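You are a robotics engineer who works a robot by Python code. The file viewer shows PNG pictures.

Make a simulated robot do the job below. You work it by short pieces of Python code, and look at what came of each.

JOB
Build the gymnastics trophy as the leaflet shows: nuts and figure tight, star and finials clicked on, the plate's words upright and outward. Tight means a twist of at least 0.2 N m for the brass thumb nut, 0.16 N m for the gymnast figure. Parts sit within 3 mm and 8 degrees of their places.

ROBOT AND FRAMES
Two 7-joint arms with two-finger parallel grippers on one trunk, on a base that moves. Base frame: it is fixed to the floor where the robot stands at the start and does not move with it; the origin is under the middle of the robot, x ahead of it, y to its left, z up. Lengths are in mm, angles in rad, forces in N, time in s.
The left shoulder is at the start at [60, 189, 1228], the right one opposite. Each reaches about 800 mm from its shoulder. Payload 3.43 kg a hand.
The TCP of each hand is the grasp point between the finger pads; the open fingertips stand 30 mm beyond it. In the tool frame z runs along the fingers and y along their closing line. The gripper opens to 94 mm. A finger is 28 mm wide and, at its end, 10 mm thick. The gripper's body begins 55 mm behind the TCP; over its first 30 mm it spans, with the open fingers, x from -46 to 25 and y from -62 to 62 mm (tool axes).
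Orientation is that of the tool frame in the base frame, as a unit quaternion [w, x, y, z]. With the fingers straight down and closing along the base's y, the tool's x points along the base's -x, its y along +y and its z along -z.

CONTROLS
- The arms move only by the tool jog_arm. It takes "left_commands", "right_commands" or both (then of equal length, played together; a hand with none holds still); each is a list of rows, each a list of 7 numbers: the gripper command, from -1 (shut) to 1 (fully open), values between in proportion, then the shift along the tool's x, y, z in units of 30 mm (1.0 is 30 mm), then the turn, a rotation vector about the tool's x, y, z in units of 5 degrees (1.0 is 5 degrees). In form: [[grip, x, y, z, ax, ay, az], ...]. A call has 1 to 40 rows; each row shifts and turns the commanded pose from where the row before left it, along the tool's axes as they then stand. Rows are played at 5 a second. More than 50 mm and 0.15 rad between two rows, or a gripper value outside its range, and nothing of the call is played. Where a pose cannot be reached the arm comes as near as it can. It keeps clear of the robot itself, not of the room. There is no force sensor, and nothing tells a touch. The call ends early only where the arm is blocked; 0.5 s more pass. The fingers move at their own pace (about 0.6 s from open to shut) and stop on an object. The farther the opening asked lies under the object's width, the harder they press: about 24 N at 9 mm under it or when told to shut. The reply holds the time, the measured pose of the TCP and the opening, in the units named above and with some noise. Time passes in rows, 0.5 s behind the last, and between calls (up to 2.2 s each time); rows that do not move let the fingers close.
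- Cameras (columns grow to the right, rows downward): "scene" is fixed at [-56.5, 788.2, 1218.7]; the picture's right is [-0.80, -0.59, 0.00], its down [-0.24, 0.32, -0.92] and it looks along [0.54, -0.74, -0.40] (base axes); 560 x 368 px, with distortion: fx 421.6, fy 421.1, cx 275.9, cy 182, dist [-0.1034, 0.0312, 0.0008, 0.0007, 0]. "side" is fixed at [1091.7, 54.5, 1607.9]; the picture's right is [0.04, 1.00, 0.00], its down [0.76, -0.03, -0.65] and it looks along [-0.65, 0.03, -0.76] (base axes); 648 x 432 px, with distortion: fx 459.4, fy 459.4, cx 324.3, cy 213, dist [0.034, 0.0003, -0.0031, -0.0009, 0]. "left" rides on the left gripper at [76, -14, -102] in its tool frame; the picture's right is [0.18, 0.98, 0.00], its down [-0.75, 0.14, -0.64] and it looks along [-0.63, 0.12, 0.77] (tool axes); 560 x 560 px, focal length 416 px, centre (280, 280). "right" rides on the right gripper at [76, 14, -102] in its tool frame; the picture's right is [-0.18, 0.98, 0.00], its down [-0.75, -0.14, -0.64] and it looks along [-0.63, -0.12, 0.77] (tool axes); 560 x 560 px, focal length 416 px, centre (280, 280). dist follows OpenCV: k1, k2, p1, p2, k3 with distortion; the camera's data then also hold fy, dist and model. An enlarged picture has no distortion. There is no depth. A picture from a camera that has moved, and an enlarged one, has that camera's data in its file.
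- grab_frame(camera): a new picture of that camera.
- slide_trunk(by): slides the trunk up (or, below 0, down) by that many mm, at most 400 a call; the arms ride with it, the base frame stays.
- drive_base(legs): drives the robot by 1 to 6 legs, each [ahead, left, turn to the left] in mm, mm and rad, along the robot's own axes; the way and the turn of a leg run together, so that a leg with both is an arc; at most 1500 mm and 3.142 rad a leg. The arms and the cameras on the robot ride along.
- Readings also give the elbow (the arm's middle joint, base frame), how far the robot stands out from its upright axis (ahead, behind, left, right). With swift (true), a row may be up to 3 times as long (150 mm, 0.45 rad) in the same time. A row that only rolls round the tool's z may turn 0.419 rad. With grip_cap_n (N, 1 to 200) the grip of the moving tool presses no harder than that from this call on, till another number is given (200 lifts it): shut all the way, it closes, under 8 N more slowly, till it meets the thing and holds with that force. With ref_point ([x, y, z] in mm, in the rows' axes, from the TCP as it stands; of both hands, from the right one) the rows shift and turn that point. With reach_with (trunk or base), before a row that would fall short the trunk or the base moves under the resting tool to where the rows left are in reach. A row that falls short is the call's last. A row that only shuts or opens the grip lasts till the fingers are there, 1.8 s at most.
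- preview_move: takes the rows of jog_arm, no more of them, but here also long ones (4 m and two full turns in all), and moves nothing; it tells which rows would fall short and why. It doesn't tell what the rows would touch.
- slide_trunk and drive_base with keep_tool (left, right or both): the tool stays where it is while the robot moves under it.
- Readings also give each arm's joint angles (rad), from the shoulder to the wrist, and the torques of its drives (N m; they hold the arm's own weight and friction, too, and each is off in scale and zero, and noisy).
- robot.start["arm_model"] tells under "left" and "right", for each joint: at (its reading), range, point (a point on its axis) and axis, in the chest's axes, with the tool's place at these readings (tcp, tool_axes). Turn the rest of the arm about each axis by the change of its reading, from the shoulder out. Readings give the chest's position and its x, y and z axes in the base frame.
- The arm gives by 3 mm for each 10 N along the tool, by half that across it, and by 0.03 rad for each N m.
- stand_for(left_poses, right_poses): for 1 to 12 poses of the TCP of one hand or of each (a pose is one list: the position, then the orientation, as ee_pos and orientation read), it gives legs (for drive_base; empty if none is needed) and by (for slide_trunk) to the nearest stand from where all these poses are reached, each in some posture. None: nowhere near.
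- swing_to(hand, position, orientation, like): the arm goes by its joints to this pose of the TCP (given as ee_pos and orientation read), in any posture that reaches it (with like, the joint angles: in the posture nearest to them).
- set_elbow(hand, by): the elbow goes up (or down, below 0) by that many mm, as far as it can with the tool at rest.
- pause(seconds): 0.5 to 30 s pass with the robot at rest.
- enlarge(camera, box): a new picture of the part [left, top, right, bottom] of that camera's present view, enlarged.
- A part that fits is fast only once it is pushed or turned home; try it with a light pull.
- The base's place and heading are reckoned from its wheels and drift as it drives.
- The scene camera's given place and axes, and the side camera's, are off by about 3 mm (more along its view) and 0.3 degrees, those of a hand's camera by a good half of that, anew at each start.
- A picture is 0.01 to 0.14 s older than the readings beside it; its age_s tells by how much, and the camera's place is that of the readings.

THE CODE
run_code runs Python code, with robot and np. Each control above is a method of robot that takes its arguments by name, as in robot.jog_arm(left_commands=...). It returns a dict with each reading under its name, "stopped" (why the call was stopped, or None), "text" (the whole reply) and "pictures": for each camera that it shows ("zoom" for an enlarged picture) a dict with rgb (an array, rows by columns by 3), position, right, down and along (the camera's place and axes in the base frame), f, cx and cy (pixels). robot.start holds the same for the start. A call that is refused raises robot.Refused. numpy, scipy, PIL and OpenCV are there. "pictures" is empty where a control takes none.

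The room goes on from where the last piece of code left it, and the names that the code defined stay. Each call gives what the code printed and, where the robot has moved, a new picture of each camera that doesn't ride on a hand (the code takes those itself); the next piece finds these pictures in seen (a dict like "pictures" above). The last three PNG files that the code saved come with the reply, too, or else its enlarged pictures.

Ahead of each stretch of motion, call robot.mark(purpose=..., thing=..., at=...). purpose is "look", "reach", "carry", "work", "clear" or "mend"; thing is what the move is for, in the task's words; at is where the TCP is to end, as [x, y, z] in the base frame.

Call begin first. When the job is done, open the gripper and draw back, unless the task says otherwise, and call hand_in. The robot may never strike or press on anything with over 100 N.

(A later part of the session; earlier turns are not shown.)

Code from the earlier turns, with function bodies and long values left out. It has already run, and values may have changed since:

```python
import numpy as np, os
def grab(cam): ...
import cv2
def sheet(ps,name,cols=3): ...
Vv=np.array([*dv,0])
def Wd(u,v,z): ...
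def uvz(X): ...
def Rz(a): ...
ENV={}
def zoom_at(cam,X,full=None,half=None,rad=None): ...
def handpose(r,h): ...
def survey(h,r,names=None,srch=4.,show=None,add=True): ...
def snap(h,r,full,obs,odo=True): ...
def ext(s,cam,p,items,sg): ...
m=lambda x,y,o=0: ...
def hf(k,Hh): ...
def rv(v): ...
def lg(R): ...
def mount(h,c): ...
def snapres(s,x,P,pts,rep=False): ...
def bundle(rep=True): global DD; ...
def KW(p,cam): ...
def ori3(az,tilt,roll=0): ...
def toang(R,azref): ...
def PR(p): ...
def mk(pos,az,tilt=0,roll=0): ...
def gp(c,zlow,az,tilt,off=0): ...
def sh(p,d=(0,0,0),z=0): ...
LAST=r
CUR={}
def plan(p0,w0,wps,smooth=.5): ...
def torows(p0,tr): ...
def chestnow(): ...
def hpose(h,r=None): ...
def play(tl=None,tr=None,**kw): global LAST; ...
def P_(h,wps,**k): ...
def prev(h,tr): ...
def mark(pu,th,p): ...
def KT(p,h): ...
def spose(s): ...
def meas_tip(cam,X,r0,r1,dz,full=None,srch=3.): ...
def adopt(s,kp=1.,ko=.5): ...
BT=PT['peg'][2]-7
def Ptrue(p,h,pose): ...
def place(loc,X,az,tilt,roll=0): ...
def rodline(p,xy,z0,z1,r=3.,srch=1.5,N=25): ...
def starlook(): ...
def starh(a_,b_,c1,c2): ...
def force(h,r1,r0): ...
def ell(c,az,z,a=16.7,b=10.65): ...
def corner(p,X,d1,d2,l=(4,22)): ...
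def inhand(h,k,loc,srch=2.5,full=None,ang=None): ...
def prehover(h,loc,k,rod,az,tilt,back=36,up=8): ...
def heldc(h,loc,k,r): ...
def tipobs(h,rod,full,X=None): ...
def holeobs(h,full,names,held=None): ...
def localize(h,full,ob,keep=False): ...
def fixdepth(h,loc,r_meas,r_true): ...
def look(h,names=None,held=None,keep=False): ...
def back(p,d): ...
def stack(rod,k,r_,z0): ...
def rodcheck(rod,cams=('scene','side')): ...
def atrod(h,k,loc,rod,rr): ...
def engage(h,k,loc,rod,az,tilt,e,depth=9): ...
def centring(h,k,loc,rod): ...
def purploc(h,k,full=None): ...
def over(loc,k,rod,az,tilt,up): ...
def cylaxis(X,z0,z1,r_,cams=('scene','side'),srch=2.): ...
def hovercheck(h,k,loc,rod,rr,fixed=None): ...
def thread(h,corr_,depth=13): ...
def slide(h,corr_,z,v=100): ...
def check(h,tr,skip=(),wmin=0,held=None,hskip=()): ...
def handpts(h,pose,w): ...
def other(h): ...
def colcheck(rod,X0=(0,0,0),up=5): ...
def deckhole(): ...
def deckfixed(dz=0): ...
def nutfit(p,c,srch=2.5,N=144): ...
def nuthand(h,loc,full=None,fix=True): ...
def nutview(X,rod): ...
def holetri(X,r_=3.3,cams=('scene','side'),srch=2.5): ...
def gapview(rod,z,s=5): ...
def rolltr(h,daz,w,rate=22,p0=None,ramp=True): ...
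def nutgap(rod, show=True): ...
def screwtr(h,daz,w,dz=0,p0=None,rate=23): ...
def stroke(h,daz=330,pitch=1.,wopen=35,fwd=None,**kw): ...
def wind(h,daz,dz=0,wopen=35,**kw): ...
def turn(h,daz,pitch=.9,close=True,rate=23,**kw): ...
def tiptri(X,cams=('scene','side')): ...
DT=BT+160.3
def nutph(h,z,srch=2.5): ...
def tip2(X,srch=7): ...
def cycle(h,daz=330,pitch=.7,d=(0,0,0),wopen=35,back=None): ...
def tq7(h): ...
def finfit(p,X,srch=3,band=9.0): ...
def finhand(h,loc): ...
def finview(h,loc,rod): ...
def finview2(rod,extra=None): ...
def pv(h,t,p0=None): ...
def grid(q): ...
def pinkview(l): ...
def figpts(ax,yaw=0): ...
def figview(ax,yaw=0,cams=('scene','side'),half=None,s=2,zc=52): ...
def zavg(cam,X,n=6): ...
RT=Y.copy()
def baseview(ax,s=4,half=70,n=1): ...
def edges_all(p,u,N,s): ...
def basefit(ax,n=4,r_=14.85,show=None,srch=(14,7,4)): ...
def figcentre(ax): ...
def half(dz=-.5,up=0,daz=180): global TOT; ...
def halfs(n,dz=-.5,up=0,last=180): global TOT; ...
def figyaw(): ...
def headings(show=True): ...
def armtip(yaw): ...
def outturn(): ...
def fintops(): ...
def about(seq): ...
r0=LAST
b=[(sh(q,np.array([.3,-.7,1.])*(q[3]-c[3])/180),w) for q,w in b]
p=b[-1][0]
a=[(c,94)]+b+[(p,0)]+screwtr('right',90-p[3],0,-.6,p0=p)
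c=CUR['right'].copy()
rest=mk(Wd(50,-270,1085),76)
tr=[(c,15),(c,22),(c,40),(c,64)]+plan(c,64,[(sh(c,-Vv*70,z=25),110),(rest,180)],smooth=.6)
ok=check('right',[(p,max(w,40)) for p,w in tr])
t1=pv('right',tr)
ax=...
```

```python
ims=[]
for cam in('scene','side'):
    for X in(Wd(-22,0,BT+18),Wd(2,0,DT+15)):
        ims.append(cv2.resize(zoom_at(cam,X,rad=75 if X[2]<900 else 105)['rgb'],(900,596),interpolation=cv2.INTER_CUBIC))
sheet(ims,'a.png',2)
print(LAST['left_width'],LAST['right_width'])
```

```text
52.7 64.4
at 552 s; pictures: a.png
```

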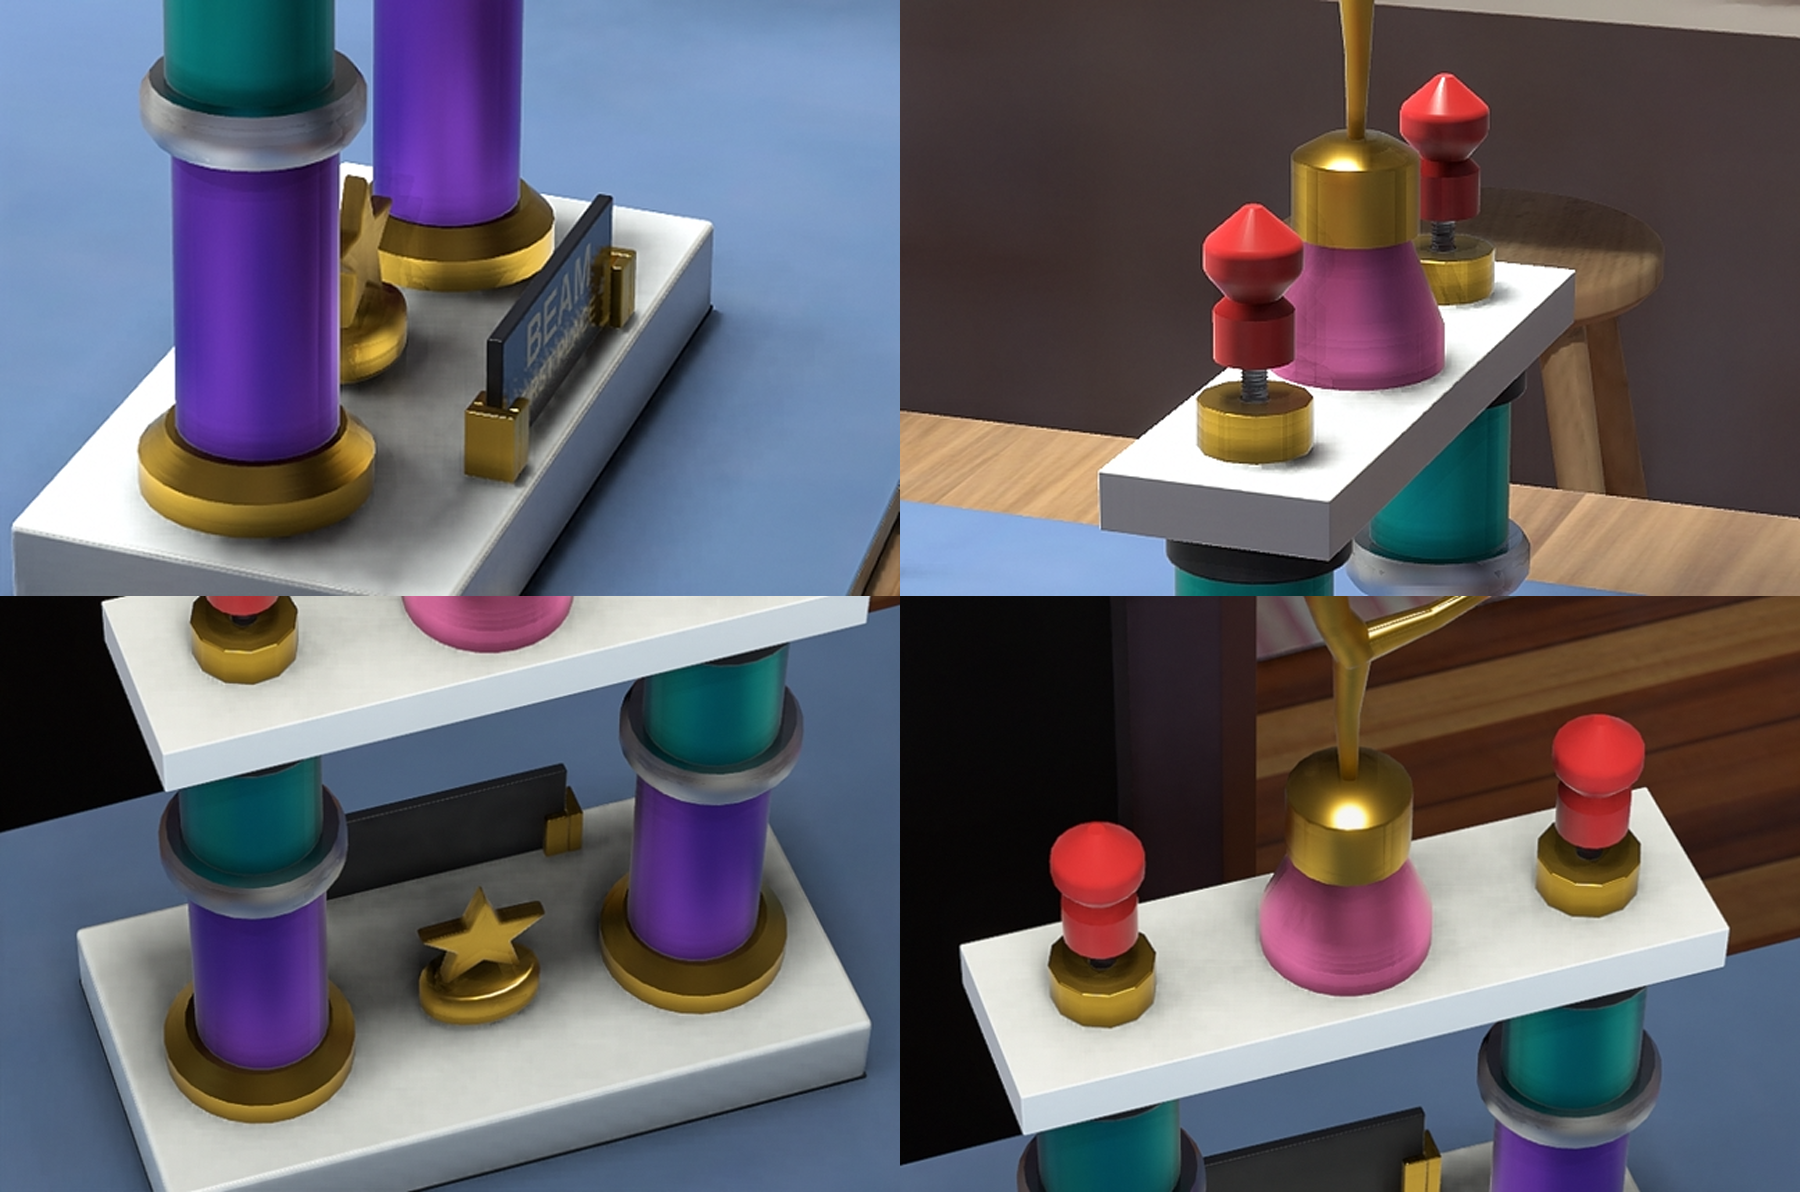

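Request:
hand_in()

```text
Handed in.
```

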